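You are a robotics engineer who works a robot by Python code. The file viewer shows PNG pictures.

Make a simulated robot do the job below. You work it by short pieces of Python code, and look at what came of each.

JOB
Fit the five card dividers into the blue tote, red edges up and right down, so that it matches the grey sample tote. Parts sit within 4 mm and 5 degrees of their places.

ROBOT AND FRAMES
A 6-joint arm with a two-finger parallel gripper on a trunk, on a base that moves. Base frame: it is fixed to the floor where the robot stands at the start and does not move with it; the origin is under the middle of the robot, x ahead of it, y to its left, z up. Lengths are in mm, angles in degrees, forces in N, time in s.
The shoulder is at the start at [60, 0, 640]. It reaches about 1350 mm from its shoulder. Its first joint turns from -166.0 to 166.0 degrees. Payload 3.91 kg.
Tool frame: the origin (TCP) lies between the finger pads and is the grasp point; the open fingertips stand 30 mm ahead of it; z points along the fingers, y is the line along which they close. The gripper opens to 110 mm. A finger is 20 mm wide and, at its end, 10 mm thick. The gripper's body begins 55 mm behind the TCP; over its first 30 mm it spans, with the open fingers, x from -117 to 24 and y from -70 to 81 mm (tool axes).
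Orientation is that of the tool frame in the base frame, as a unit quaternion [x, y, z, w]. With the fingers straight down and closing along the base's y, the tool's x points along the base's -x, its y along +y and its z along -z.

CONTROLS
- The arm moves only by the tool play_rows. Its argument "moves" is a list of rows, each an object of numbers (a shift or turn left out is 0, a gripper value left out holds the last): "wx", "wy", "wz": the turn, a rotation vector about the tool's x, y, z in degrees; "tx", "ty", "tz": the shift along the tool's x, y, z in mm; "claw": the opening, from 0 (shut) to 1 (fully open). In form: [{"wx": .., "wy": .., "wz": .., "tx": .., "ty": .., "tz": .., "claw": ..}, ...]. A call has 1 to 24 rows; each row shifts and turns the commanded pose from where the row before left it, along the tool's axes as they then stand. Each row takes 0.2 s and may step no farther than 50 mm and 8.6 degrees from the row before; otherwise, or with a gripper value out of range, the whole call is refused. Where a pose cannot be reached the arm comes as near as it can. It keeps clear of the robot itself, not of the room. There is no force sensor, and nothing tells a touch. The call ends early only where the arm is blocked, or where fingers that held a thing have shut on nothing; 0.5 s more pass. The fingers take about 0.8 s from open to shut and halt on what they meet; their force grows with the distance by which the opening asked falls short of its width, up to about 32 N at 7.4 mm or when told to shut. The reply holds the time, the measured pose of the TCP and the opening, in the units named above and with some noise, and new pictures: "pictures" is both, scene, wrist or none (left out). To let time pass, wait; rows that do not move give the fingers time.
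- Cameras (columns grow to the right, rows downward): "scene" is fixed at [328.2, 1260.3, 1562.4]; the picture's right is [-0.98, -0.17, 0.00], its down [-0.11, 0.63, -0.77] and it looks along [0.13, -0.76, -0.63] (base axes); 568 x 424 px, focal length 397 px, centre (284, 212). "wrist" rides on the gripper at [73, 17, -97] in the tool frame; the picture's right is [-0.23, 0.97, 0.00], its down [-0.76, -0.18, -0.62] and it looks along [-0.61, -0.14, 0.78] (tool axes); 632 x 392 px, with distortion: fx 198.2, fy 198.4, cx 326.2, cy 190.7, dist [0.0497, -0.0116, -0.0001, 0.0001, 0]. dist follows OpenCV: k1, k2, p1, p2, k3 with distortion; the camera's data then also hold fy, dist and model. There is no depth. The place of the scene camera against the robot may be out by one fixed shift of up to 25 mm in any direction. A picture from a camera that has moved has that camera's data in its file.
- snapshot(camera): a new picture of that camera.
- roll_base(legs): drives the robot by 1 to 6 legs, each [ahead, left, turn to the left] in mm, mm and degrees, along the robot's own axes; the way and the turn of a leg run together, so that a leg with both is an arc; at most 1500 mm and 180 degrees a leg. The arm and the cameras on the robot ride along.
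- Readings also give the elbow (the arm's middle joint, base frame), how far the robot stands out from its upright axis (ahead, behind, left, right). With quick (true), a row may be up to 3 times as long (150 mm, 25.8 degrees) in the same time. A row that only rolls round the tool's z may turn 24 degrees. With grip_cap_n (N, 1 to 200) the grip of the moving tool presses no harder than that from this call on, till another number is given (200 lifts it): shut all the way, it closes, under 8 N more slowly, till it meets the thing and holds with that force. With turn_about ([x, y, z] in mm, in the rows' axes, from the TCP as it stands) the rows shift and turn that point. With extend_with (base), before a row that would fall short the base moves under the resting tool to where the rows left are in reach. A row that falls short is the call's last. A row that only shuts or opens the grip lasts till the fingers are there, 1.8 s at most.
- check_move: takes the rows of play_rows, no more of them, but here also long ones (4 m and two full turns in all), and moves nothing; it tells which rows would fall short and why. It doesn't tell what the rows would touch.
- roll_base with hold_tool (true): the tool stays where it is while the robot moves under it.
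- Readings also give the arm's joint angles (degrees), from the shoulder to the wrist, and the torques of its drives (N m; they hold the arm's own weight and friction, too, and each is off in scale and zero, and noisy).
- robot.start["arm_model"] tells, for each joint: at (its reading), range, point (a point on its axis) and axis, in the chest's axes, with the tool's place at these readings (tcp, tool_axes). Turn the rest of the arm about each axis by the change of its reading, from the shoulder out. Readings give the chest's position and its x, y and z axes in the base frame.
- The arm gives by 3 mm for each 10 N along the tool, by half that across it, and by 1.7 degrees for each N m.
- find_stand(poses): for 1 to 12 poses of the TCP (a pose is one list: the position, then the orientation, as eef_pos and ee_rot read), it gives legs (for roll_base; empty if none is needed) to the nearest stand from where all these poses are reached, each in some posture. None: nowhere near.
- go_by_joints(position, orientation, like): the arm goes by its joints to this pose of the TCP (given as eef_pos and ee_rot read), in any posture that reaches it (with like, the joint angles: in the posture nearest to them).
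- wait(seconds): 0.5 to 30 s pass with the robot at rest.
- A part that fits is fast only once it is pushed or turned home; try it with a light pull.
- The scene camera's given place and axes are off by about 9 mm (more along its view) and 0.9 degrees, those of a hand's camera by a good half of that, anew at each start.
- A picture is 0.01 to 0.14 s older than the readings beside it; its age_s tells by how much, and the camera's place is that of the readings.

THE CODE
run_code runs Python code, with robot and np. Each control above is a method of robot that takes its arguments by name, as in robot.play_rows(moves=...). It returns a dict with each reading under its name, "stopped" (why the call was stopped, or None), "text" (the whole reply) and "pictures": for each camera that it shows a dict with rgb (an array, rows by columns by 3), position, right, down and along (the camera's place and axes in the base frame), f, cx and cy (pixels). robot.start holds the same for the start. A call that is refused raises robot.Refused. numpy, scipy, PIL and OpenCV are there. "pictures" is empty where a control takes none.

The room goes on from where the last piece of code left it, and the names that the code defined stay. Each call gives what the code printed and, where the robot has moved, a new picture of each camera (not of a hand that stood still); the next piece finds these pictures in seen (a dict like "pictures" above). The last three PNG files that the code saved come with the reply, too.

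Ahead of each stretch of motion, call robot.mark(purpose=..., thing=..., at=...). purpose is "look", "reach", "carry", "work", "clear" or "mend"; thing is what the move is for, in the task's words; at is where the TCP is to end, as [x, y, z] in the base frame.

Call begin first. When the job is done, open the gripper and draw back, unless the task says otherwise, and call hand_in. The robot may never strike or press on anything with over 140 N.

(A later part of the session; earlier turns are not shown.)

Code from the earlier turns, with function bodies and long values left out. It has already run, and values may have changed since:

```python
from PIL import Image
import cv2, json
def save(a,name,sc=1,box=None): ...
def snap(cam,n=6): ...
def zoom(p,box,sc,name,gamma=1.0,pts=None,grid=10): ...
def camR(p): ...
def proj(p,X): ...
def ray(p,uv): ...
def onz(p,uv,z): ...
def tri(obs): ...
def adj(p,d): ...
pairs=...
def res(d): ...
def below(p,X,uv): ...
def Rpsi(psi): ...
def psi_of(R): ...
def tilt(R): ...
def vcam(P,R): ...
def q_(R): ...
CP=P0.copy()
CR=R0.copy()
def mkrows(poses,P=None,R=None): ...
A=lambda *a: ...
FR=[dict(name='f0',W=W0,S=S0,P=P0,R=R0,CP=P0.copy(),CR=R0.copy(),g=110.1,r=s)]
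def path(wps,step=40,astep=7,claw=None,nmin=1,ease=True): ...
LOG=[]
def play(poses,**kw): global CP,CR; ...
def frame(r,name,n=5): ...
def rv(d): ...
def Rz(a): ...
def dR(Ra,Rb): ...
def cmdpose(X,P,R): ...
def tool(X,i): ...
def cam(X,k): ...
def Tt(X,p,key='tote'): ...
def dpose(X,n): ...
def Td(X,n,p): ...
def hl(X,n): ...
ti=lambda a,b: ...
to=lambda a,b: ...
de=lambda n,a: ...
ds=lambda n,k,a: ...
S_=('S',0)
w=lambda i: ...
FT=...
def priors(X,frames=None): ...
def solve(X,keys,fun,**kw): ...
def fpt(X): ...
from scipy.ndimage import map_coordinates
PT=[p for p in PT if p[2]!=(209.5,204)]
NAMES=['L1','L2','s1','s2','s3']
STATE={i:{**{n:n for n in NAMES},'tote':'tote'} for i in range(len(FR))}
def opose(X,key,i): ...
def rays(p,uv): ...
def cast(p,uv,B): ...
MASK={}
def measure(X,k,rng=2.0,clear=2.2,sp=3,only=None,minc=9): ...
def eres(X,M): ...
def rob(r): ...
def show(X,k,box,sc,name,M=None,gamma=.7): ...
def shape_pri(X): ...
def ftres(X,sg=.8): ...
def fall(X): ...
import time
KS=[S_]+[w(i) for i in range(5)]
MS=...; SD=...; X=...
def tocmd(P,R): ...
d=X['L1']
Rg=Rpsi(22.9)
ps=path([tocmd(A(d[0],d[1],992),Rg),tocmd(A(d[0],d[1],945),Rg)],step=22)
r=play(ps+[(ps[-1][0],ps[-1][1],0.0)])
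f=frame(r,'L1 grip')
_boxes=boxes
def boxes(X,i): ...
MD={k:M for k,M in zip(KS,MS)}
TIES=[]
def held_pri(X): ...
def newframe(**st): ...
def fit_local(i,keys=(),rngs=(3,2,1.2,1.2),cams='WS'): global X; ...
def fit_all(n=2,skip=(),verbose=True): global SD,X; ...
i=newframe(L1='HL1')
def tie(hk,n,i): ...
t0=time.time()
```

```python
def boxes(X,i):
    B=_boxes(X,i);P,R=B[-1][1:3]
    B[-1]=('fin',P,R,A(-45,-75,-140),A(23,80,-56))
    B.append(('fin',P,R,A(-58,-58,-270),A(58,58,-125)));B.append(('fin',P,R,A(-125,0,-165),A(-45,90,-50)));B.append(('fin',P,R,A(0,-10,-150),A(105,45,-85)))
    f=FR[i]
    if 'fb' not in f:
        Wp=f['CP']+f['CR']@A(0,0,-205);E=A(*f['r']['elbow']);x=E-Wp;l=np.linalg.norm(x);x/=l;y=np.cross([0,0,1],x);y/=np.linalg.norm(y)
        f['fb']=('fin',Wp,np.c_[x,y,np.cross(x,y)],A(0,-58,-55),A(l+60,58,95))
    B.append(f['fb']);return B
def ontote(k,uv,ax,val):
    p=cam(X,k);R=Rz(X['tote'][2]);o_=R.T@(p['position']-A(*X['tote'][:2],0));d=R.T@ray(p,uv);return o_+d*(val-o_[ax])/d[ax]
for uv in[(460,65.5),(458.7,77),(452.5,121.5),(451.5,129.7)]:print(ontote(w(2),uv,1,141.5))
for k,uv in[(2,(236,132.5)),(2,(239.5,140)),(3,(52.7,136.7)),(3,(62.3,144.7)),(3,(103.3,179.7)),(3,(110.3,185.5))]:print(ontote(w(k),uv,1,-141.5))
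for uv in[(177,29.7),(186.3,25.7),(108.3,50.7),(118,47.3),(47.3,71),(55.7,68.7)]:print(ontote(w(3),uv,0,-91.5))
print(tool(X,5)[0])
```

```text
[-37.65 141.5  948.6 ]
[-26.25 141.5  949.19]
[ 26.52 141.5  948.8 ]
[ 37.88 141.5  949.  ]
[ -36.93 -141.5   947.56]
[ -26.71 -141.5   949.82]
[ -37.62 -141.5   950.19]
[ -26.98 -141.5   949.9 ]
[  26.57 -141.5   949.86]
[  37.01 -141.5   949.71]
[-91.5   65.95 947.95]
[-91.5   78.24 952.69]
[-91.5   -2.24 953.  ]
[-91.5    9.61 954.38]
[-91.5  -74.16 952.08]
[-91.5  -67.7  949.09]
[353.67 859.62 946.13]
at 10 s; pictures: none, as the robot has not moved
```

```python
FL=np.diag([-1.,1,-1])
def target(hk,u,v,ztop,yaw,tk='tote'):
    Pd=Tt(X,[u,v,ztop],tk);Rd=Rz(X[tk][2]+yaw);d=X[hk];R=Rd@rv(d[3:]).T;return Pd-R@d[:3],R@FL
Pt,Rt=tocmd(*target('HL1',-31.9,0,1064,90));print(Pt,psi_of(Rt))
p0=CP.copy();ps0=psi_of(CR)
ps=path([(p0+A(0,0,40),CR),(p0+A(1,-3,100),CR),(A(*(p0*.85+Pt*.15)[:2],1072),Rpsi(ps0+8)),(A(*(p0*.3+Pt*.7)[:2],1072),Rpsi(ps0+62)),(Pt,Rt)],step=34,astep=7.5)
print(len(ps));print(np.array([[*p[0],psi_of(p[1])] for p in ps]))
c=robot.check_move(moves=mkrows(ps))['text'];print(c)
if c.startswith('every row'):
    robot.mark(purpose='carry',thing='first long card divider',at=[float(Pt[0]),float(Pt[1]),943])
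    r=play(ps);f=frame(r,'L1 hover');i=newframe()
    fit_local(i);fit_all()
    def rel(n,i,tk=None):
        tk=tk or STATE[i]['tote'];P,R=opose(X,STATE[i][n],i);Rt=Rz(X[tk][2]);h=hl(X,n);H=X['dh'][0]
        C=(A([-h,0,-H],[h,0,-H],[-h,0,0],[h,0,0])@R.T+P-A(*X[tk][:2],0))@Rt;print(n,'corners in tote (bottom, top):',C.round(2).tolist());return C
    rel('L1',i)
    show(X,w(i),(0,0,632,320),3,'a.png',MD[w(i)]);show(X,('S',i),(220,130,400,330),6,'c.png',MD['S',i])
```

```text
[ 406.42  577.91 1055.52] 112.97792223759451
17
[[ 353.93  860.58  961.91   23.  ]
 [ 353.95  860.52  994.69   23.  ]
 [ 354.42  859.15 1029.44   23.  ]
 [ 356.12  851.23 1055.71   24.05]
 [ 361.55  819.59 1071.93   30.65]
 [ 365.74  796.36 1072.     36.91]
 [ 369.71  774.73 1072.     43.66]
 [ 373.51  754.22 1072.     50.8 ]
 [ 377.22  734.42 1072.     58.2 ]
 [ 380.89  714.91 1072.     65.73]
 [ 384.58  695.28 1072.     73.26]
 [ 388.36  675.12 1072.     80.69]
 [ 392.28  654.08 1071.72   87.9 ]
 [ 396.27  632.6  1068.97   95.07]
 [ 400.3   610.87 1064.17  102.23]
 [ 404.37  588.94 1058.42  109.4 ]
 [ 406.42  577.91 1055.52  112.98]]
every row is in reach
t 14.3 cmd [ 406.42  577.91 1055.52] meas-cmd(tool) [-0.71  0.16  1.12] rot [-0.02  0.14 -0.02] grip 2.4 tq [1.89, -32.63, 0.61, -20.39, 0.52, 0.06, -0.29]
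L1 hover 6 cam in cmd tool [ 73.8   16.22 -95.86] [-0.14  0.14  0.21] in meas tool [ 74.75  16.13 -96.79]
[(('W', 6), 320, 0.147), (('S', 6), 240, 0.095)]
f6 [-0.4  -1.57  0.43  0.09  0.02 -0.04] [0.44 0.16 0.11 0.06 0.05 0.03]
[('S0', 381, 0.09), ('W0', 115, 0.07), ('W1', 145, 0.09), ('W2', 388, 0.07), ('W3', 507, 0.09), ('W4', 314, 0.08), ('W5', 369, 0.09), ('S5', 201, 0.07), ('W6', 310, 0.11), ('S6', 245, 0.1)]
he [-0.54 -2.59 -0.47 -0.32 -0.18  0.28] [0.35 0.17 0.54 0.04 0.05 0.05]
sc [ 0.37 -2.52 -5.22  0.49 -0.3   0.84] [1.26 0.73 1.19 0.05 0.07 0.06]
G [-0.31 -1.32 -0.06 -0.14  0.04 -0.12] [0.34 0.34 0.38 0.04 0.05 0.05]
tote [435.14 588.84  22.96] [0.38 0.3  0.06]
td [ 95.39 145.39 956.24 104.16 154.27 955.12] [0.1  0.14 0.62 0.11 0.14 0.62]
zt [847.72 851.69] [0.69 0.68]
dd [143.35  93.69 954.45   1.46  13.97  72.1    6.08] [0.22 0.25 0.62 0.05 0.07 0.16 0.1 ]
L1 [353.5  858.7   22.95  -0.03] [0.46 0.37 0.06 0.08]
L2 [326.23 923.24  22.91   0.01] [0.48 0.42 0.06 0.05]
s1 [532.39 358.52  23.    -0.02] [0.51 0.41 0.12 0.2 ]
s2 [555.74 303.3   22.95  -0.02] [0.56 0.43 0.11 0.15]
s3 [579.31 248.1   22.92   0.14] [0.59 0.45 0.1  0.17]
f4 [ 0.59 -0.54  0.88  0.18  0.07  0.07] [0.33 0.3  0.38 0.05 0.06 0.05]
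dh [100.12   2.24  52.01  32.04   0.1 ] [0.24 0.13 1.55 0.37 0.05]
lip [9.41 2.33] [0.1  0.05]
bias [-0.79 -0.  ] [0.09 0.11]
HL1 [-0.43 -0.09  8.57 -0.   -0.03  0.06] [0.41 0.13 0.61 0.06 0.1  0.07]
f5 [ 0.4   0.39 -0.97 -0.22  0.03  0.14] [0.34 0.32 0.38 0.06 0.06 0.05]
f6 [-0.34 -1.01  0.15  0.05 -0.03 -0.04] [0.46 0.36 0.34 0.08 0.07 0.05]
L1 corners in tote (bottom, top): [[-30.22, -143.22, 963.83], [-30.25, 143.48, 963.78], [-30.31, -143.2, 1063.95], [-30.34, 143.49, 1063.9]]
at 14 s; pictures: scene, wrist, a.png, c.png
```

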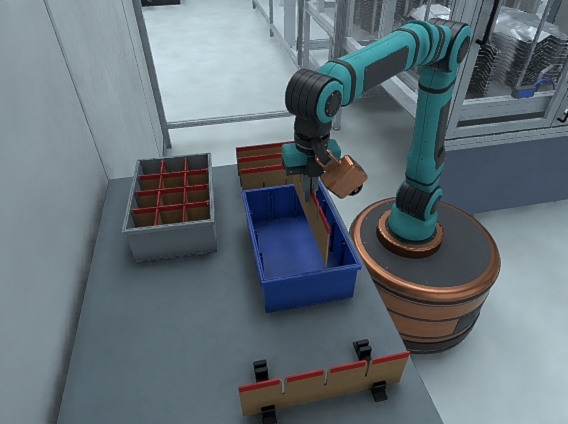

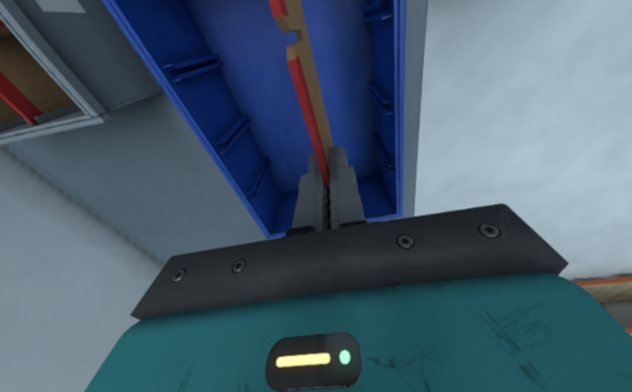

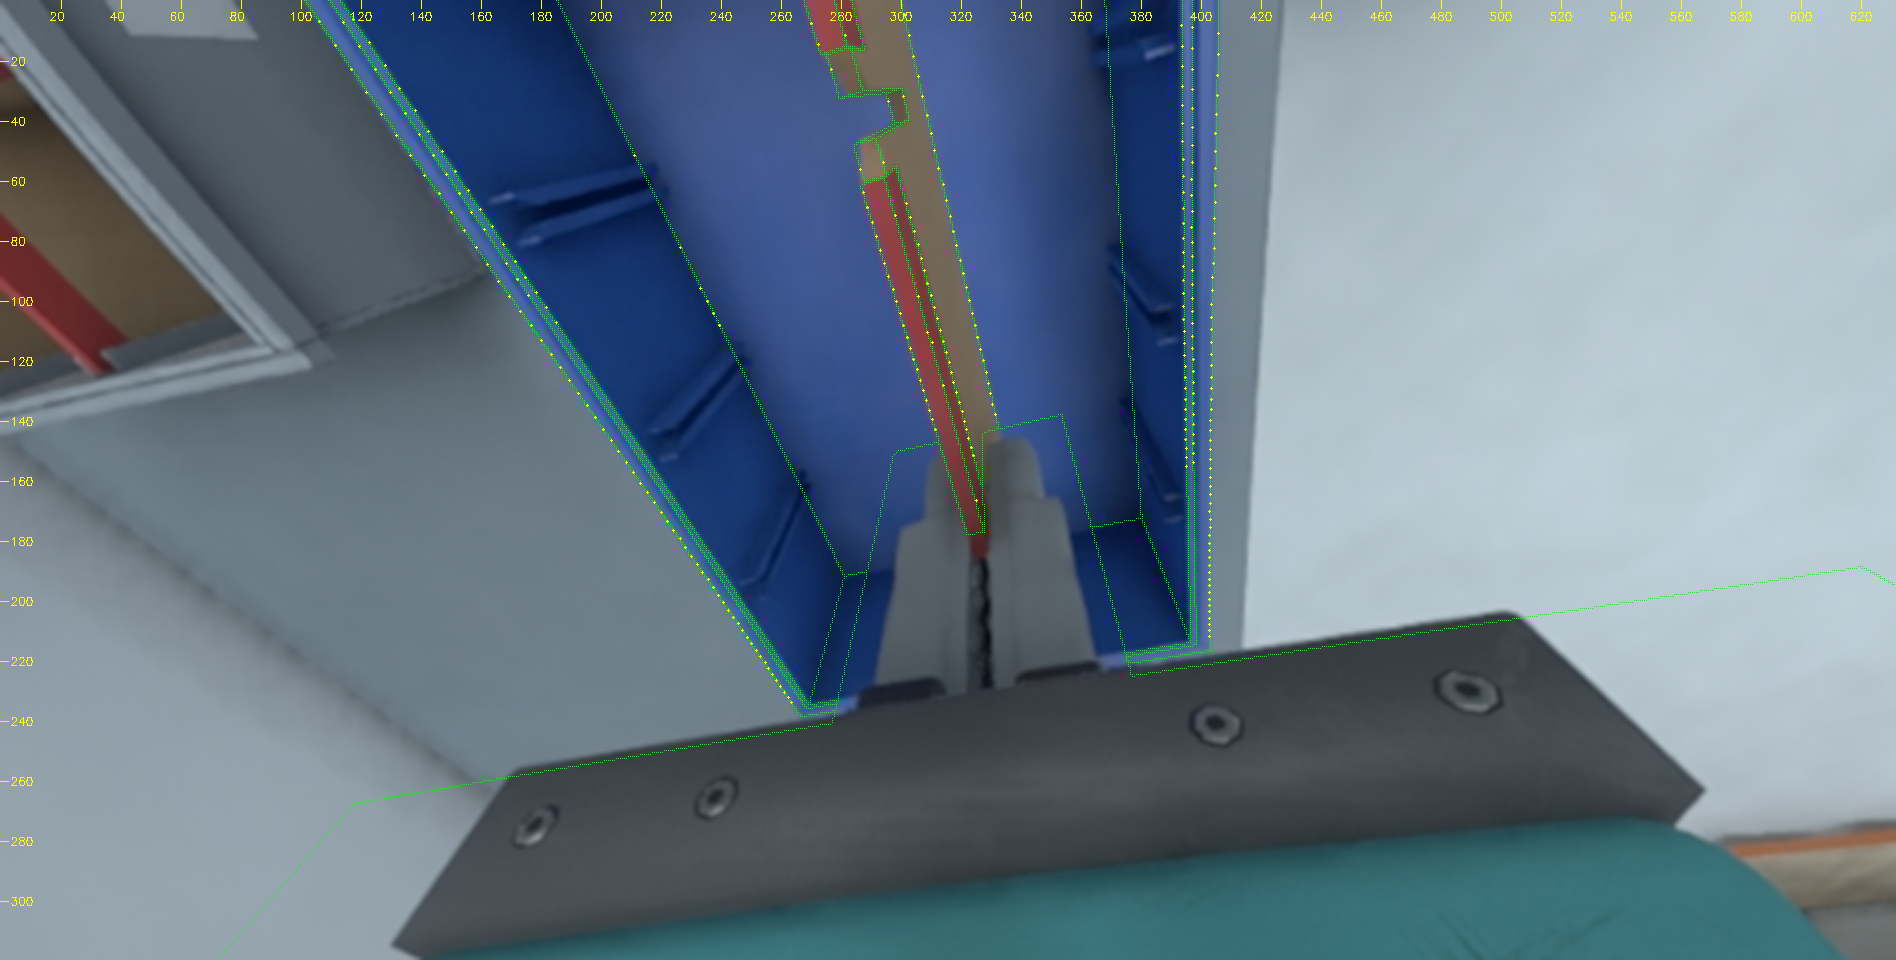

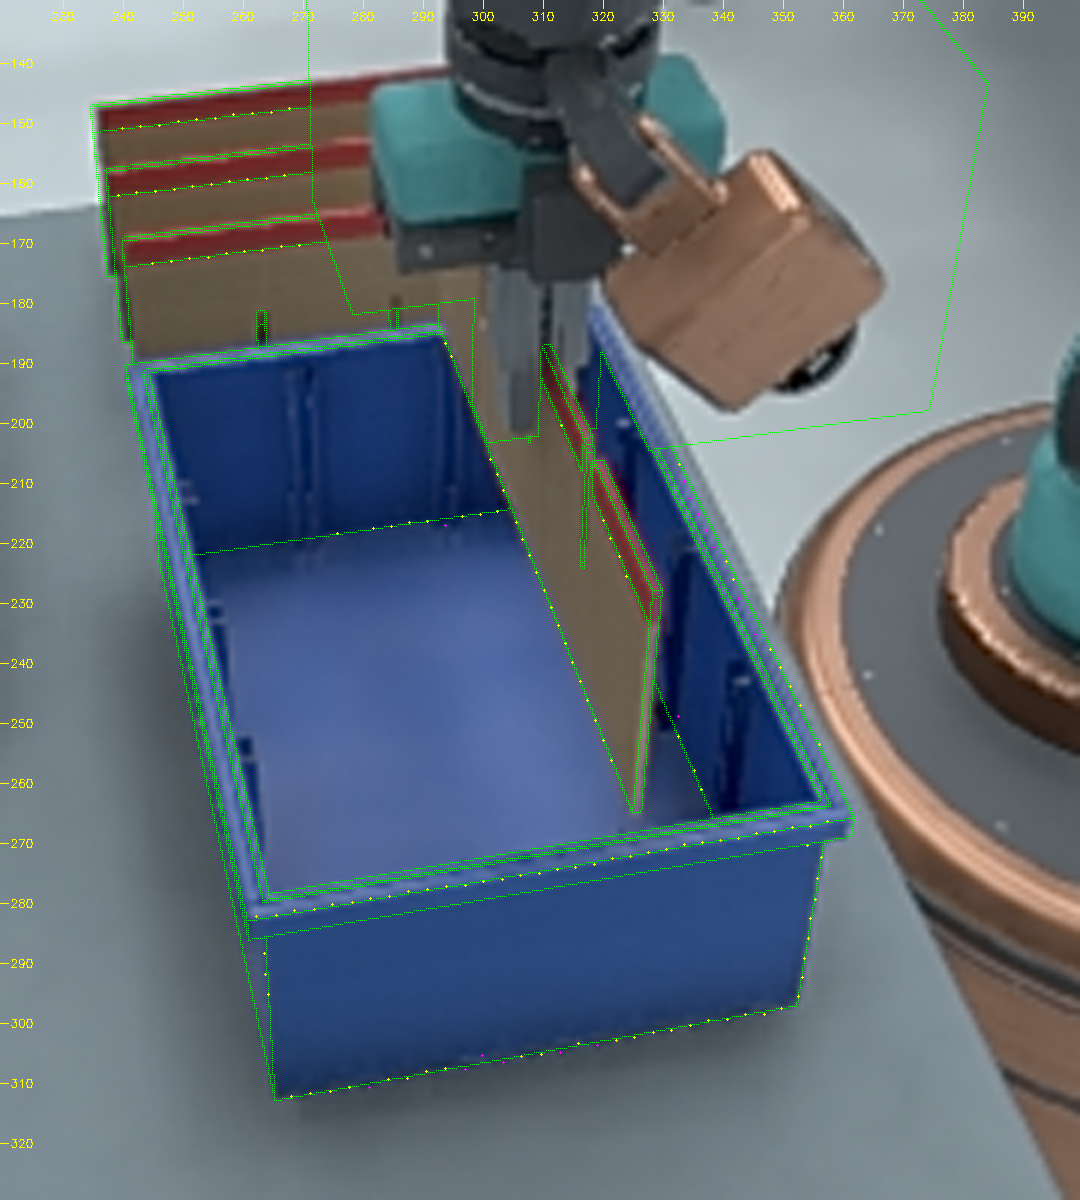

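```python
def ribtips(X,tk='tote'):
    L=[]
    for sg in(1,-1):
        for e in(-5.6,5.6):
            for v in(-72.5,0,72.5): L.append((A(sg*91.5,v+e,949.5),A(1,0,0),A(0,1,0)))
            for u in(-32,32): L.append((A(u+e,sg*141.5,949.5),A(0,1,0),A(1,0,0)))
    return L
def ribcheck(k):
    p=cam(X,k);tk=STATE[k[1]]['tote'];lum=p['rgbf']@A(.299,.587,.114);out=[];pts=[]
    for c,al,ac in ribtips(X):
        uv=proj(p,Tt(X,c,tk))
        if not(3<uv[0]<628 and 3<uv[1]<230):continue
        if cast(p,uv[None],boxes(X,k[1]))[1][0]<np.linalg.norm(Tt(X,c,tk)-p['position'])-1:continue
        ts=np.arange(-3.5,3.51,.05);pr=np.mean([map_coordinates(lum,proj(p,Tt(X,c+a*al+ts[:,None]*ac,tk))[:,::-1].T,order=3) for a in(-2,-1,0,1,2)],0)
        j=pr.argmax();print(c[:2],'seen off by %.2f'%ts[j],'contrast %.0f'%(pr[j]-max(pr[0],pr[-1])));pts.append(uv)
    return pts
pts=ribcheck(w(6));zoom(FR[6]['W'],(140,0,420,240),6,'a.png',.6,pts)
print();_=ribcheck(w(3));print();_=ribcheck(w(2))
```

```text
[ 91.5 -78.1] seen off by 0.90 contrast 30
[91.5 -5.6] seen off by 0.65 contrast 12
[91.5 66.9] seen off by 0.65 contrast 9
[ 91.5 -66.9] seen off by 0.55 contrast 28
[91.5  5.6] seen off by 0.45 contrast 15
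[91.5 78.1] seen off by 1.15 contrast 2
[-91.5  -5.6] seen off by 0.65 contrast 11
[-91.5  66.9] seen off by 0.85 contrast 15
[-91.5 -66.9] seen off by 0.45 contrast 43
[-91.5   5.6] seen off by 0.50 contrast 22
[-91.5  78.1] seen off by 0.80 contrast 11

[ 91.5 -78.1] seen off by -1.40 contrast 4
[91.5 -5.6] seen off by -1.50 contrast 2
[91.5 66.9] seen off by -1.75 contrast 2
[-37.6 141.5] seen off by -3.50 contrast 0
[ 26.4 141.5] seen off by 1.05 contrast 8
[ 91.5 -66.9] seen off by -0.80 contrast 11
[91.5  5.6] seen off by -0.90 contrast 3
[-26.4 141.5] seen off by 3.30 contrast 0
[ 37.6 141.5] seen off by 1.05 contrast 6
[-91.5 -78.1] seen off by -0.65 contrast 13
[-91.5  -5.6] seen off by -0.75 contrast 21
[-91.5  66.9] seen off by -1.00 contrast 10
[ -37.6 -141.5] seen off by -0.00 contrast 15
[  26.4 -141.5] seen off by 0.45 contrast 12
[-91.5 -66.9] seen off by -0.70 contrast 36
[-91.5   5.6] seen off by -0.90 contrast 35
[-91.5  78.1] seen off by -1.05 contrast 43
[ -26.4 -141.5] seen off by -0.10 contrast 23
[  37.6 -141.5] seen off by 0.15 contrast 18

[ 91.5 -78.1] seen off by -3.35 contrast 0
[91.5 -5.6] seen off by -0.05 contrast 11
[91.5 66.9] seen off by -0.25 contrast 8
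[-37.6 141.5] seen off by 0.60 contrast 16
[ 26.4 141.5] seen off by 0.55 contrast 12
[ 91.5 -66.9] seen off by 0.60 contrast 10
[91.5  5.6] seen off by 0.15 contrast 11
[91.5 78.1] seen off by 3.50 contrast 0
[-26.4 141.5] seen off by 0.40 contrast 6
[-91.5 -78.1] seen off by 0.25 contrast 15
[-91.5  -5.6] seen off by -3.20 contrast 0
[-91.5  66.9] seen off by 0.20 contrast 11
[ -37.6 -141.5] seen off by 0.55 contrast 13
[-91.5 -66.9] seen off by -0.05 contrast 24
[-91.5   5.6] seen off by 0.65 contrast 5
[-91.5  78.1] seen off by -0.10 contrast 9
[ -26.4 -141.5] seen off by 0.15 contrast 17
at 14 s; pictures: a.png
```

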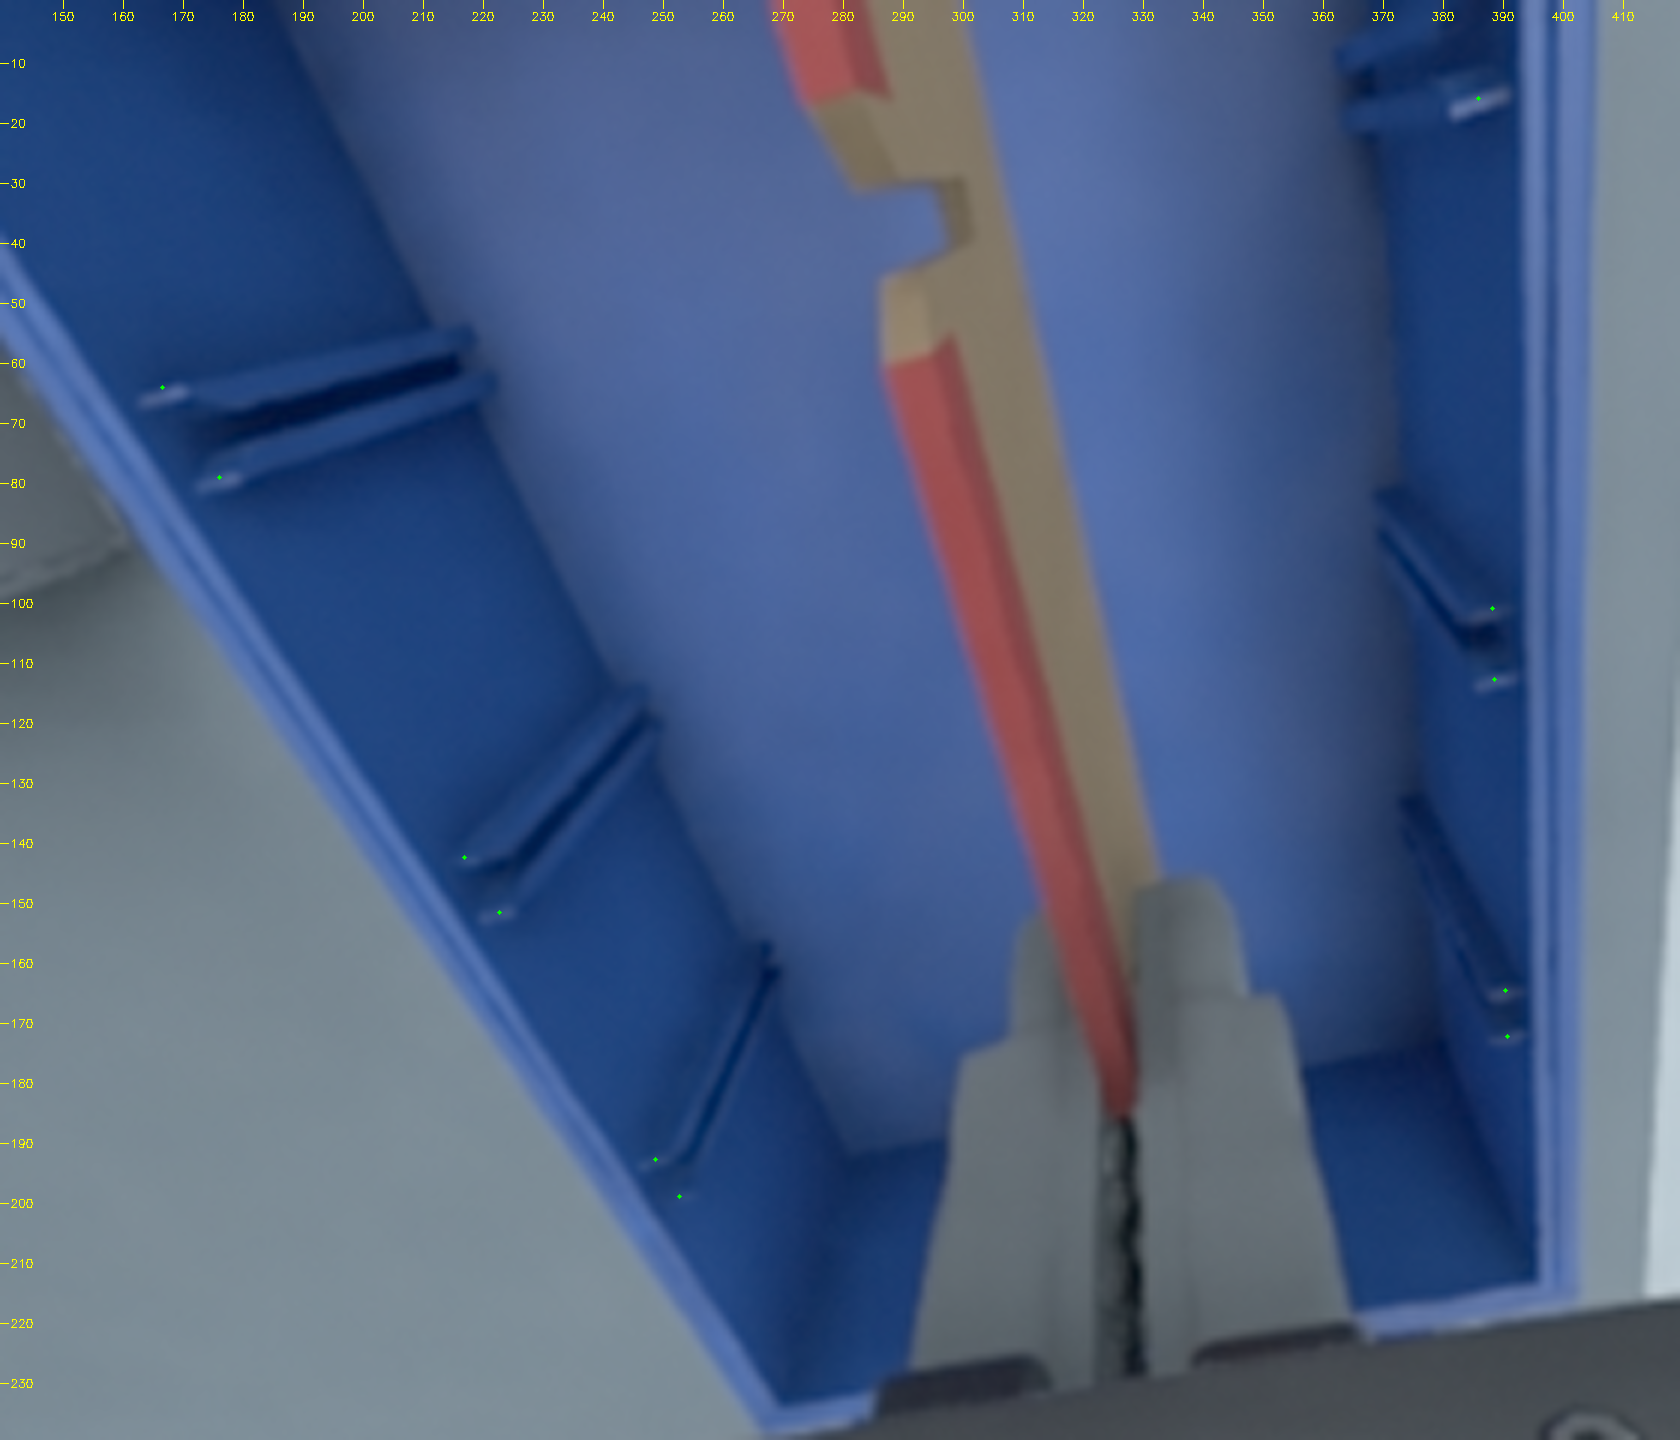

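```python
X['rib']=A(5.6,950,72.5,32)
def ribtips(X):
    L=[];e0,z,pv,pu=X['rib'];a,b=X['td'][:2]-4
    for sg in(1,-1):
        for e in(-e0,e0):
            for v in(-pv,0,pv): L.append(((sg*a,v+e,z),(1,0,0),(0,1,0)))
            for u in(-pu,pu): L.append(((u+e,sg*b,z),(0,1,0),(1,0,0)))
    return np.array(L,float)
_measure,_eres=measure,eres
def measure(X,k,**kw):
    M=_measure(X,k,**kw);T=[]
    if k[0]=='W' and kw.get('rng',2)<2.5:
        p=cam(X,k);tk=STATE[k[1]]['tote'];lum=p['rgbf']@A(.299,.587,.114);B=boxes(X,k[1])
        for n,(c,al,ac) in enumerate(ribtips(X)):
            Q=Tt(X,[c,c+2.5*ac,c-2.5*ac,c+2*al,c-2*al],tk);uv=proj(p,Q);cc=(Q[0]-p['position'])@camR(p)
            if not(cc[2]>10 and np.hypot(*cc[:2])<1.7*cc[2] and 5<uv[0,0]<626 and 5<uv[0,1]<247-(uv[0,0]-170)*.158):continue
            if (cast(p,uv,B)[1]<np.linalg.norm(Q-p['position'],axis=1)-1).any():continue
            ts=np.arange(-2.5,2.51,.05);pr=np.mean([map_coordinates(lum,proj(p,Tt(X,c+a*al+ts[:,None]*ac,tk))[:,::-1].T,order=3) for a in(-2,0,2)],0)
            j=pr.argmax()
            if pr[j]-max(pr[0],pr[-1])>8:
                t=uv[3]-uv[4];t/=np.linalg.norm(t);T.append((n,*proj(p,Tt(X,c+ts[j]*ac,tk)),-t[1],t[0]))
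    M['tips']=np.array(T*3).reshape(-1,5);return M
def eres(X,M):
    r=_eres(X,M);T=M.get('tips',[])
    if len(T):
        k=M['k'];r=np.r_[r,((proj(cam(X,k),Tt(X,ribtips(X)[T[:,0].astype(int),0],STATE[k[1]]['tote']))-T[:,1:3])*T[:,3:]).sum(1)*.7]
    return r
TIES.append(lambda X:np.r_[(X['rib']-A(5.6,950,72.5,32))/2,(X['rib'][2]-X['dd'][5])/.05,(X['rib'][3]-X['dh'][3])/.05])
fit_local(6,rngs=(2,1.2));fit_all();C=rel('L1',6)
def corr(n,i,u,v,ztop,yaw):
    # commanded pose that brings the held card to the wanted pose, keeping the frame's measured offset
    P,R=target(STATE[i][n],u,v,ztop,yaw,STATE[i]['tote']);d=X['f%d'%i];R=R@rv(d[3:]).T;return tocmd(P-R@d[:3],R)
P1,R1=corr('L1',6,-32,0,1059,90);print(Rz(23).T@(P1-CP),dR(CR,R1))
```

```text
[(('W', 6), 306, 0.091), (('S', 6), 251, 0.1)]
f6 [ 0.08 -1.01  0.16  0.05 -0.02 -0.04] [0.14 0.15 0.1  0.06 0.05 0.03]
[('S0', 379, 0.09), ('W0', 115, 0.06), ('W1', 142, 0.08), ('W2', 387, 0.08), ('W3', 506, 0.09), ('W4', 313, 0.08), ('W5', 370, 0.09), ('S5', 201, 0.07), ('W6', 304, 0.1), ('S6', 250, 0.1)]
he [-0.61 -2.57 -0.07 -0.31 -0.17  0.28] [0.27 0.17 0.27 0.04 0.04 0.05]
sc [ 0.37 -2.37 -5.67  0.49 -0.3   0.84] [1.24 0.67 1.08 0.05 0.07 0.06]
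G [-0.3  -1.32 -0.16 -0.14  0.03 -0.12] [0.34 0.34 0.37 0.04 0.05 0.05]
tote [435.19 588.89  22.95] [0.32 0.29 0.05]
td [ 95.42 145.43 955.7  104.18 154.3  954.57] [0.09 0.12 0.16 0.09 0.12 0.15]
zt [847.16 851.12] [0.28 0.26]
dd [143.38  93.67 953.92   1.45  13.97  72.11   6.08] [0.21 0.26 0.18 0.05 0.07 0.15 0.1 ]
L1 [353.54 858.8   22.95  -0.03] [0.41 0.35 0.06 0.08]
L2 [326.26 923.34  22.91   0.01] [0.43 0.39 0.06 0.05]
s1 [532.45 358.54  22.99  -0.04] [0.47 0.38 0.12 0.2 ]
s2 [555.84 303.32  22.95  -0.01] [0.52 0.41 0.1  0.15]
s3 [579.39 248.12  22.92   0.13] [0.56 0.42 0.1  0.17]
f4 [ 0.58 -0.48  0.9   0.17  0.07  0.07] [0.33 0.29 0.37 0.05 0.06 0.05]
dh [100.17   2.23  51.95  32.     0.11] [0.23 0.13 1.55 0.38 0.05]
lip [9.41 2.31] [0.1  0.05]
bias [-0.8   0.01] [0.09 0.11]
HL1 [-0.36 -0.07  8.16 -0.   -0.02  0.05] [0.35 0.13 0.38 0.06 0.1  0.07]
f5 [ 0.41  0.45 -0.94 -0.22  0.03  0.14] [0.34 0.3  0.38 0.05 0.06 0.05]
f6 [-0.15 -1.03  0.2   0.06 -0.02 -0.03] [0.34 0.34 0.33 0.08 0.07 0.05]
rib [  5.6  950.    72.11  32.  ] [2.   2.   0.16 0.38]
L1 corners in tote (bottom, top): [[-30.28, -143.43, 963.27], [-30.26, 143.33, 963.15], [-30.39, -143.39, 1063.44], [-30.37, 143.38, 1063.31]]
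[-1.62  0.02 -4.38] [-0.06 -0.03 -0.  ]
at 14 s; pictures: none, as the robot has not moved
```

```python
for i in STATE: STATE[i]['rib']='rib'
fit_all(verbose=False);print(X['rib'],X['dd'],X['td'],X['zt'],X['HL1']);C=rel('L1',6)
P1,R1=corr('L1',6,-32,0,1059,90);P2,R2=corr('L1',6,-32,0,1036,90);print(Rz(23).T@(P1-CP),dR(CR,R1))
r=play([(P1,R1,None)]+[(P1+(P2-P1)*t,R2,None) for t in(.12,.28,.5,.75,1)])
f=frame(r,'L1 in mouth');X['HL1b']=X['HL1'].copy();i=newframe(L1='HL1b');fit_local(i,['HL1b'],rngs=(2,1.2,1.2));C=rel('L1',i)
zoom(f['S'],(220,130,400,330),6,'c.png',.7)
```

```text
[('S0', 379, 0.09), ('W0', 115, 0.06), ('W1', 142, 0.09), ('W2', 387, 0.08), ('W3', 507, 0.09), ('W4', 314, 0.08), ('W5', 370, 0.09), ('S5', 201, 0.07), ('W6', 304, 0.09), ('S6', 249, 0.1)]
[  5.47 950.58  72.09  32.01] [143.36  93.65 954.47   1.45  13.97  72.09   6.08] [ 95.4  145.39 956.25 104.16 154.26 955.13] [847.74 851.71] [-0.49 -0.07  8.6  -0.   -0.02  0.06]
L1 corners in tote (bottom, top): [[-30.26, -143.47, 963.83], [-30.24, 143.24, 963.72], [-30.36, -143.43, 1063.97], [-30.34, 143.28, 1063.87]]
[-1.65  0.09 -4.92] [-0.06 -0.02 -0.  ]
t 16.0 cmd [ 404.88  577.4  1027.6 ] meas-cmd(tool) [ 0.14  1.99 -0.6 ] rot [ 0.06  0.01 -0.02] grip 2.4 tq [1.1, -32.28, 1.09, -20.19, 0.42, -0.06, -0.32]
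L1 in mouth 7 cam in cmd tool [ 74.53  16.81 -97.5 ] [-0.09  0.21  0.18] in meas tool [ 74.4   14.73 -96.91]
[(('W', 7), 345, 0.096), (('S', 7), 242, 0.101)]
f7 [ 0.58 -0.38 -1.3   0.09 -0.07 -0.09] [0.11 0.12 0.1  0.06 0.04 0.03]
HL1b [ 0.01  0.05  9.27 -0.09 -0.01 -0.03] [3.   0.08 0.5  0.05 0.32 0.06]
L1 corners in tote (bottom, top): [[-32.58, -143.61, 937.92], [-32.41, 143.1, 938.08], [-32.79, -143.67, 1038.06], [-32.63, 143.04, 1038.23]]
at 16 s; pictures: scene, wrist, c.png
```

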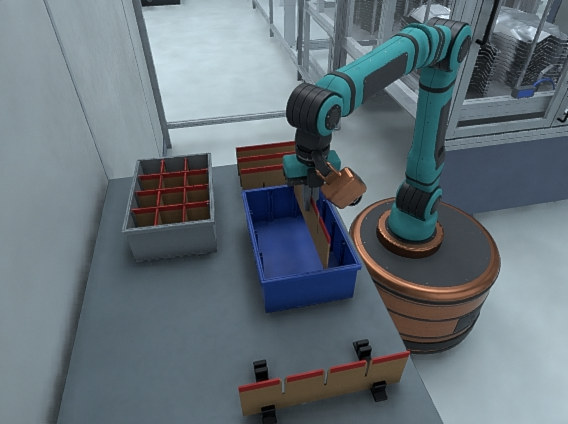

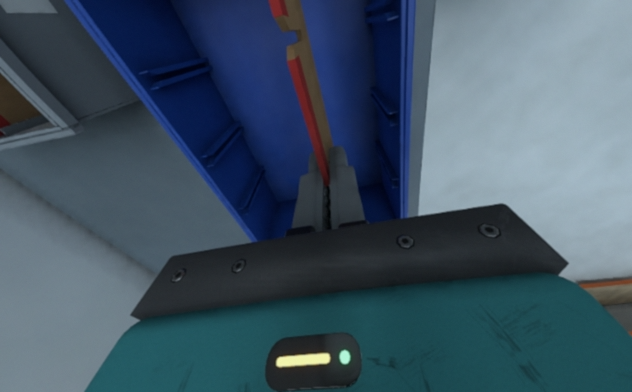

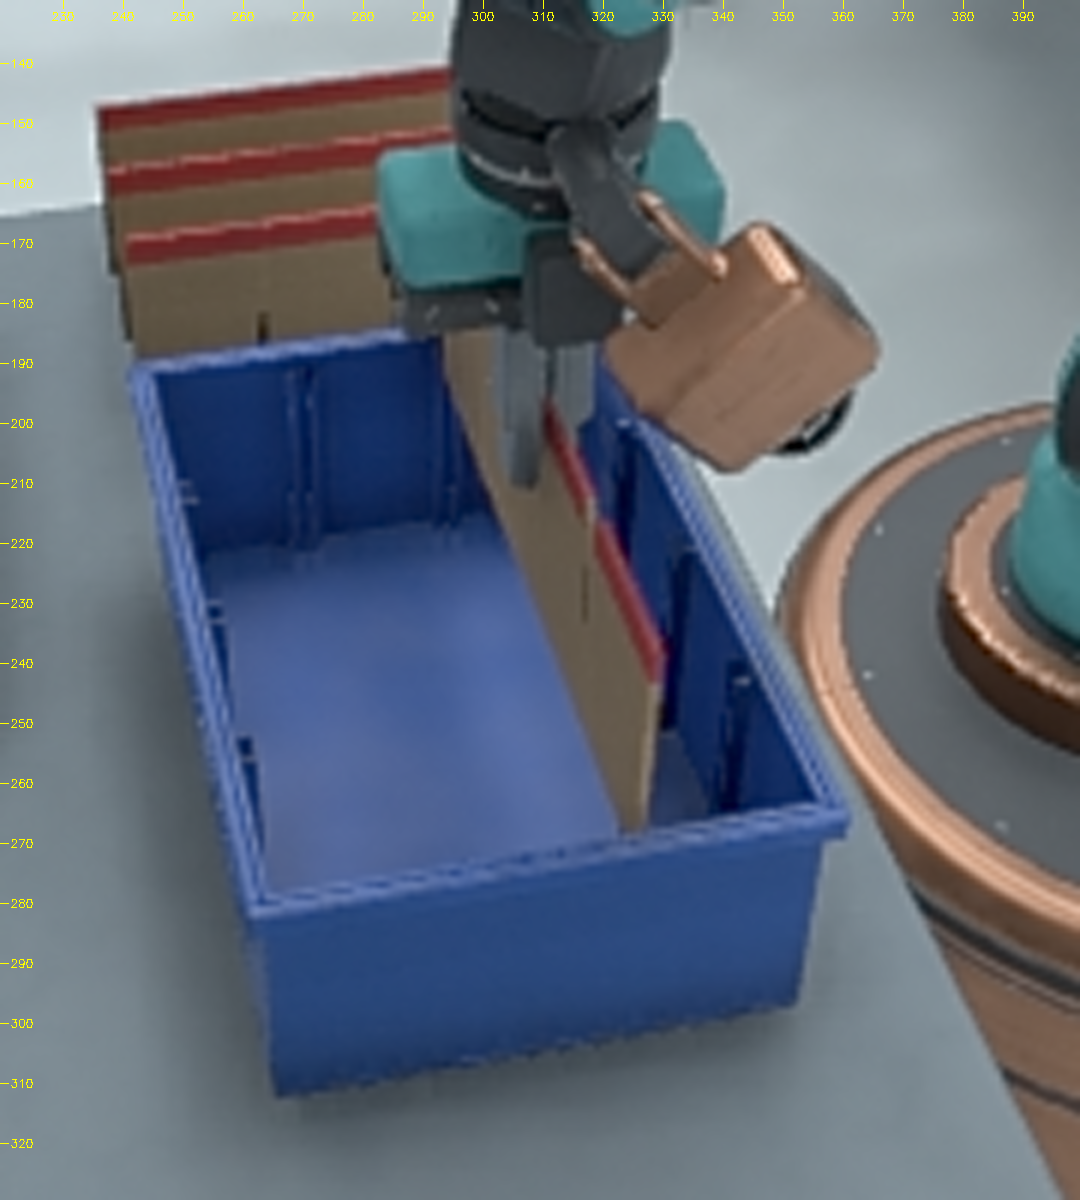

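```python
del X['HL1b'];STATE[7]['L1']='HL1';fit_local(7,rngs=(1.2,))
def slip(i,j,box=(262,5,312,75)):
    def g(k):
        a=FR[k]['W']['rgbf'][box[1]:box[3],box[0]:box[2]];return np.clip(((a[...,0]-a[...,1])/(a[...,0]+a[...,1]+1)-.13)/.17,0,1).astype(np.float32)
    M=np.eye(2,3,dtype=np.float32);cc,M=cv2.findTransformECC(g(i),g(j),M,cv2.MOTION_TRANSLATION);print('slip px',M[:,2],round(cc,3))
slip(5,6);slip(6,7)
zs=X['zt'][1]+X['dh'][0];print(zs)
P2,R2=corr('L1',7,-32,0,zs-1.5,90);print(Rz(23).T@(P2-CP),dR(CR,R2))
P1=CP.copy()
r=play([(P1+(P2-P1)*t,CR,None) for t in(.1,.27,.45,.63,.79,.9,.96,1)])
f=frame(r,'L1 down');i=newframe();fit_local(i,rngs=(3,2,1.2,1.2));C=rel('L1',i);slip(7,i)
zoom(f['S'],(220,130,400,330),6,'c.png',.7);show(X,w(i),(0,0,632,320),3,'a.png',MD[w(i)])
```

```text
[(('W', 7), 346, 0.106), (('S', 7), 243, 0.102)]
f7 [ 0.59 -0.36 -1.3   0.09 -0.07 -0.09] [0.11 0.12 0.1  0.06 0.04 0.03]
slip px [ 0.67 -0.11] 0.994
slip px [-0.04  0.03] 1.0
951.8532197480813
[  0.73   1.   -87.12] [-0.04  0.04  0.06]
t 17.8 cmd [405.16 578.61 940.48] meas-cmd(tool) [ 1.39  1.09 -2.72] rot [ 0.13  0.1  -0.02] grip 2.4 tq [1.12, -29.62, 1.15, -18.21, 0.3, 0.06, -0.34]
L1 down 8 cam in cmd tool [  73.22   17.32 -100.62] [-0.07  0.19  0.11] in meas tool [ 72.    16.04 -97.8 ]
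[(('W', 8), 162, 0.105), (('S', 8), 210, 0.098)]
f8 [-0.29  0.03 -0.11  0.01  0.   -0.03] [0.43 0.1  0.11 0.08 0.06 0.05]
L1 corners in tote (bottom, top): [[-32.47, -142.52, 849.09], [-32.44, 144.19, 848.94], [-32.39, -142.46, 949.24], [-32.37, 144.25, 949.09]]
slip px [-0.19  0.09] 0.999
at 18 s; pictures: scene, wrist, c.png, a.png
```

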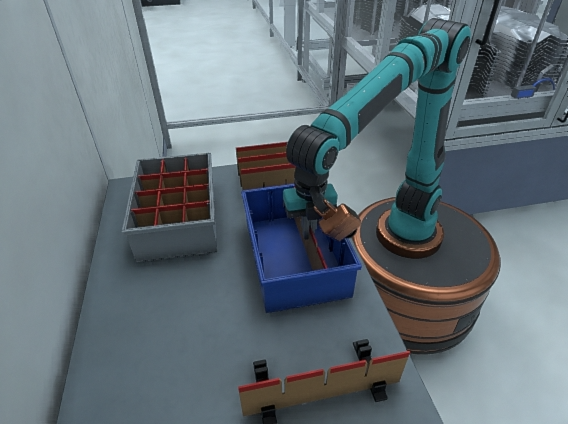

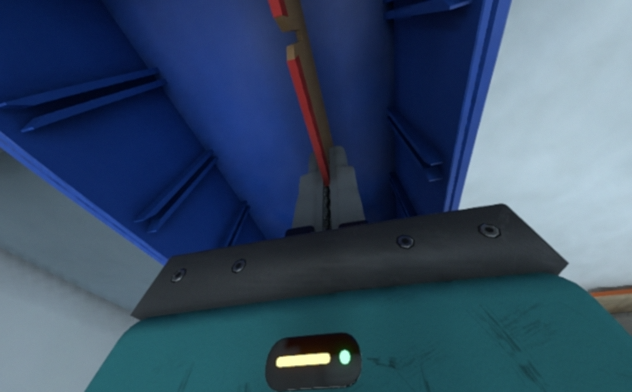

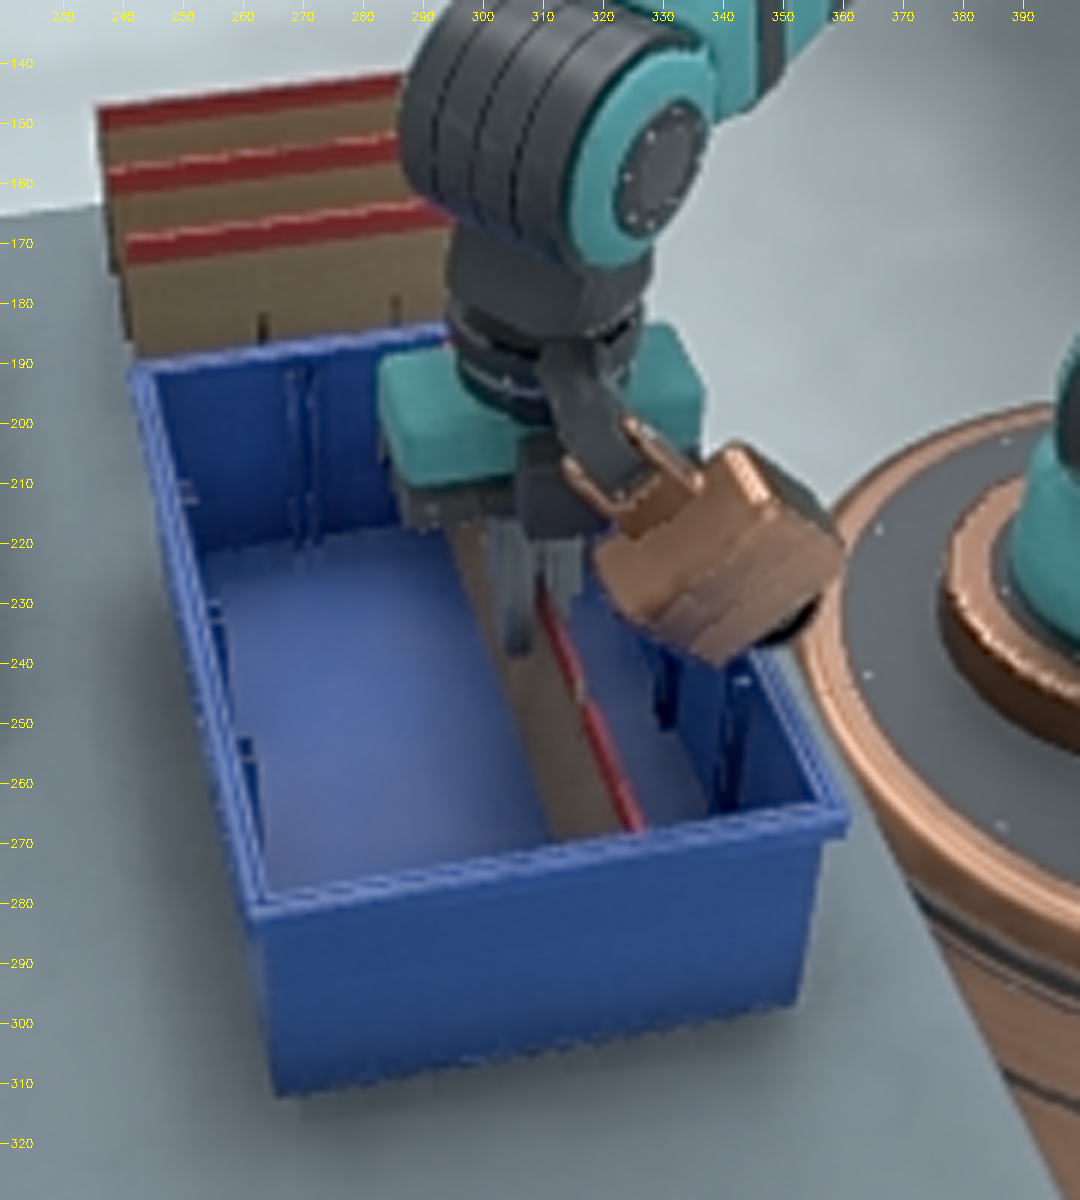

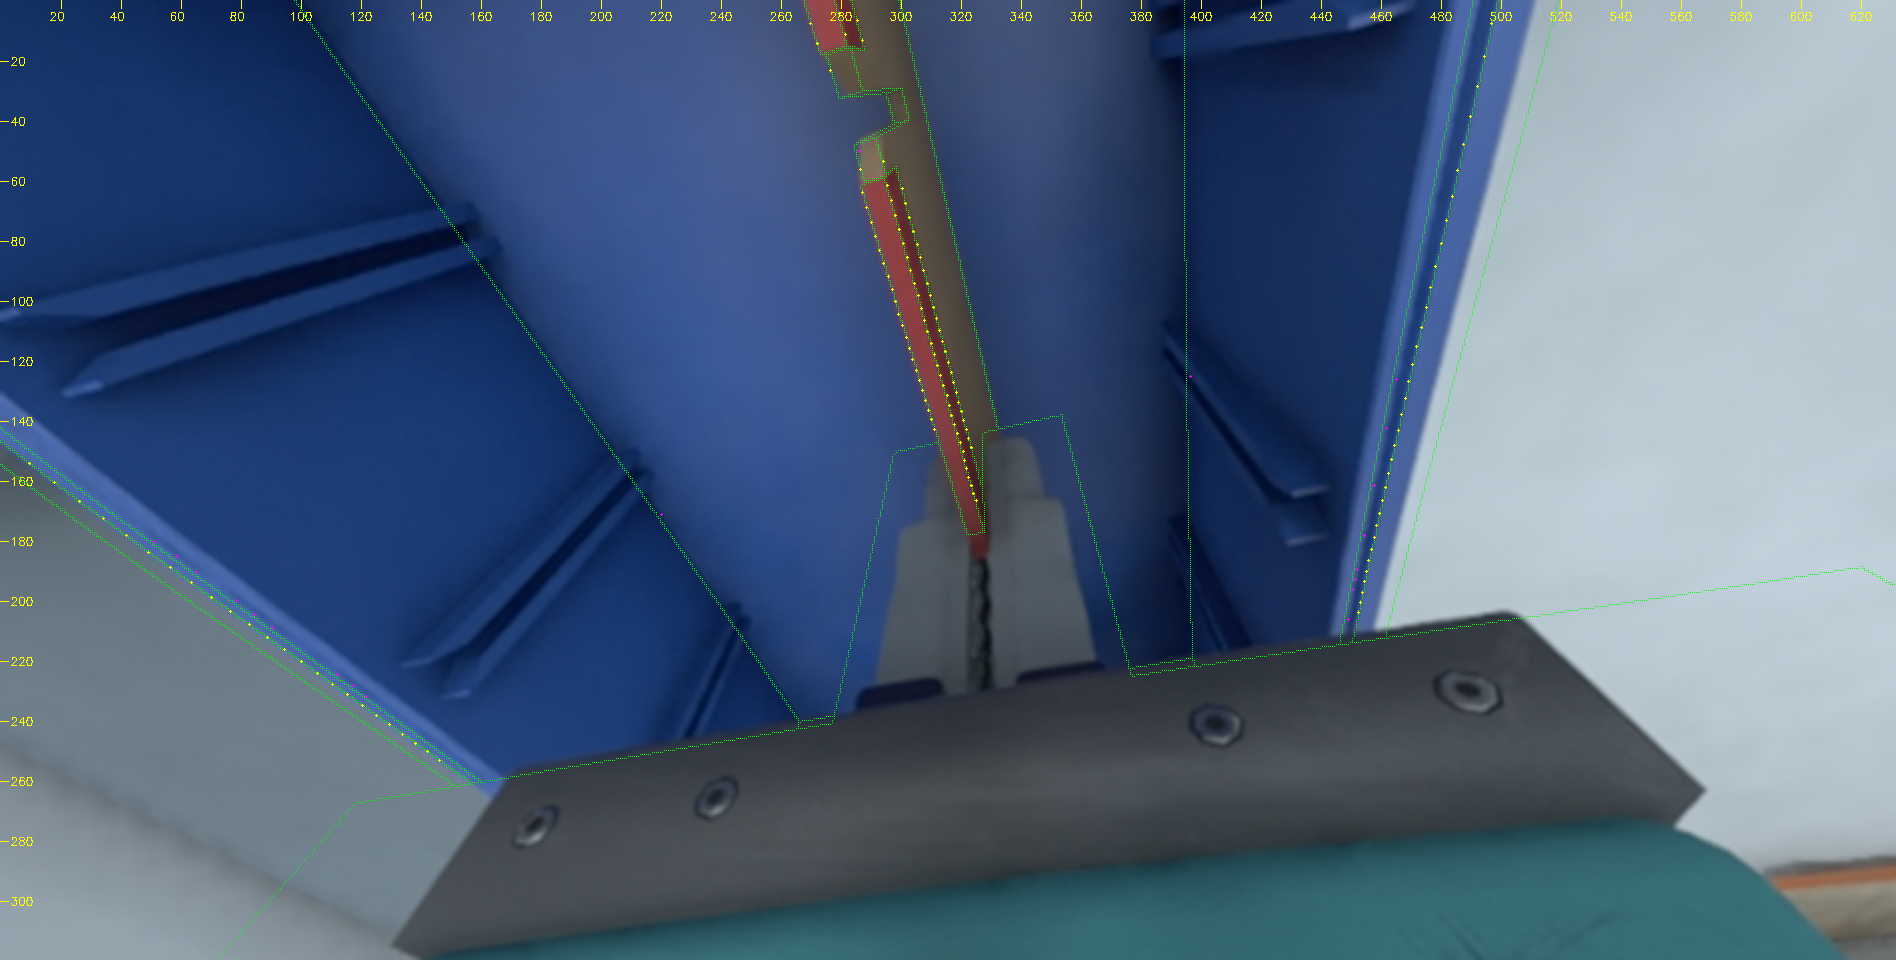

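```python
FR[8]['loose']=3;X['f8']=A(0,0,-3.2,0,0,0);fit_local(8,rngs=(2,2,1.2,1.2));C=rel('L1',8)
show(X,w(8),(0,0,632,320),3,'a.png',MD[w(8)])
# sample tote: divider height against rim
S=cam(X,S_);W=cam(X,w(0))
for a,b in pairs[3:]: print(tri([(S,a),(W,b)]))
for l in LOG[-4:]:print(l[2]['joint torques'],l[2]['joint angles'])
```

```text
[(('W', 8), 241, 0.145), (('S', 8), 220, 0.102)]
f8 [ 0.63 -0.11 -3.42  0.02  0.1  -0.11] [0.13 0.09 0.1  0.07 0.06 0.04]
L1 corners in tote (bottom, top): [[-32.13, -143.58, 852.63], [-32.48, 143.12, 852.02], [-32.08, -143.37, 952.78], [-32.42, 143.34, 952.17]]
(array([727.04, 324.73, 953.65]), [array([0.04, 0.02]), array([0.01, 0.07])])
(array([765.88, 425.3 , 951.93]), [array([-0.2 , -0.11]), array([-0.05, -0.32])])
(array([824.94, 447.83, 952.48]), [array([-0.24, -0.16]), array([-0.08, -0.36])])
(array([740.14, 493.42, 952.19]), [array([-0.2, -0.1]), array([-0.04, -0.34])])
(array([800.03, 515.82, 952.43]), [array([-0.1 , -0.06]), array([-0.03, -0.16])])
(array([774.92, 583.17, 950.96]), [array([-0.29, -0.16]), array([-0.07, -0.45])])
[1.6, -55.27, 1.2, -20.93, 0.33, -0.1, -0.33] [-71.2, 32.1, 0.0, 58.7, 0.1, 88.9, 48.4]
[1.89, -32.63, 0.61, -20.39, 0.52, 0.06, -0.29] [-59.2, 7.3, 0.0, 83.3, -0.2, 89.2, -53.7]
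[1.1, -32.28, 1.09, -20.19, 0.42, -0.06, -0.32] [-59.2, 7.0, 0.0, 86.5, -0.2, 86.3, -53.6]
[1.12, -29.62, 1.15, -18.21, 0.3, 0.06, -0.34] [-59.3, 7.5, 0.0, 94.7, -0.2, 77.5, -53.5]
at 18 s; pictures: a.png
```

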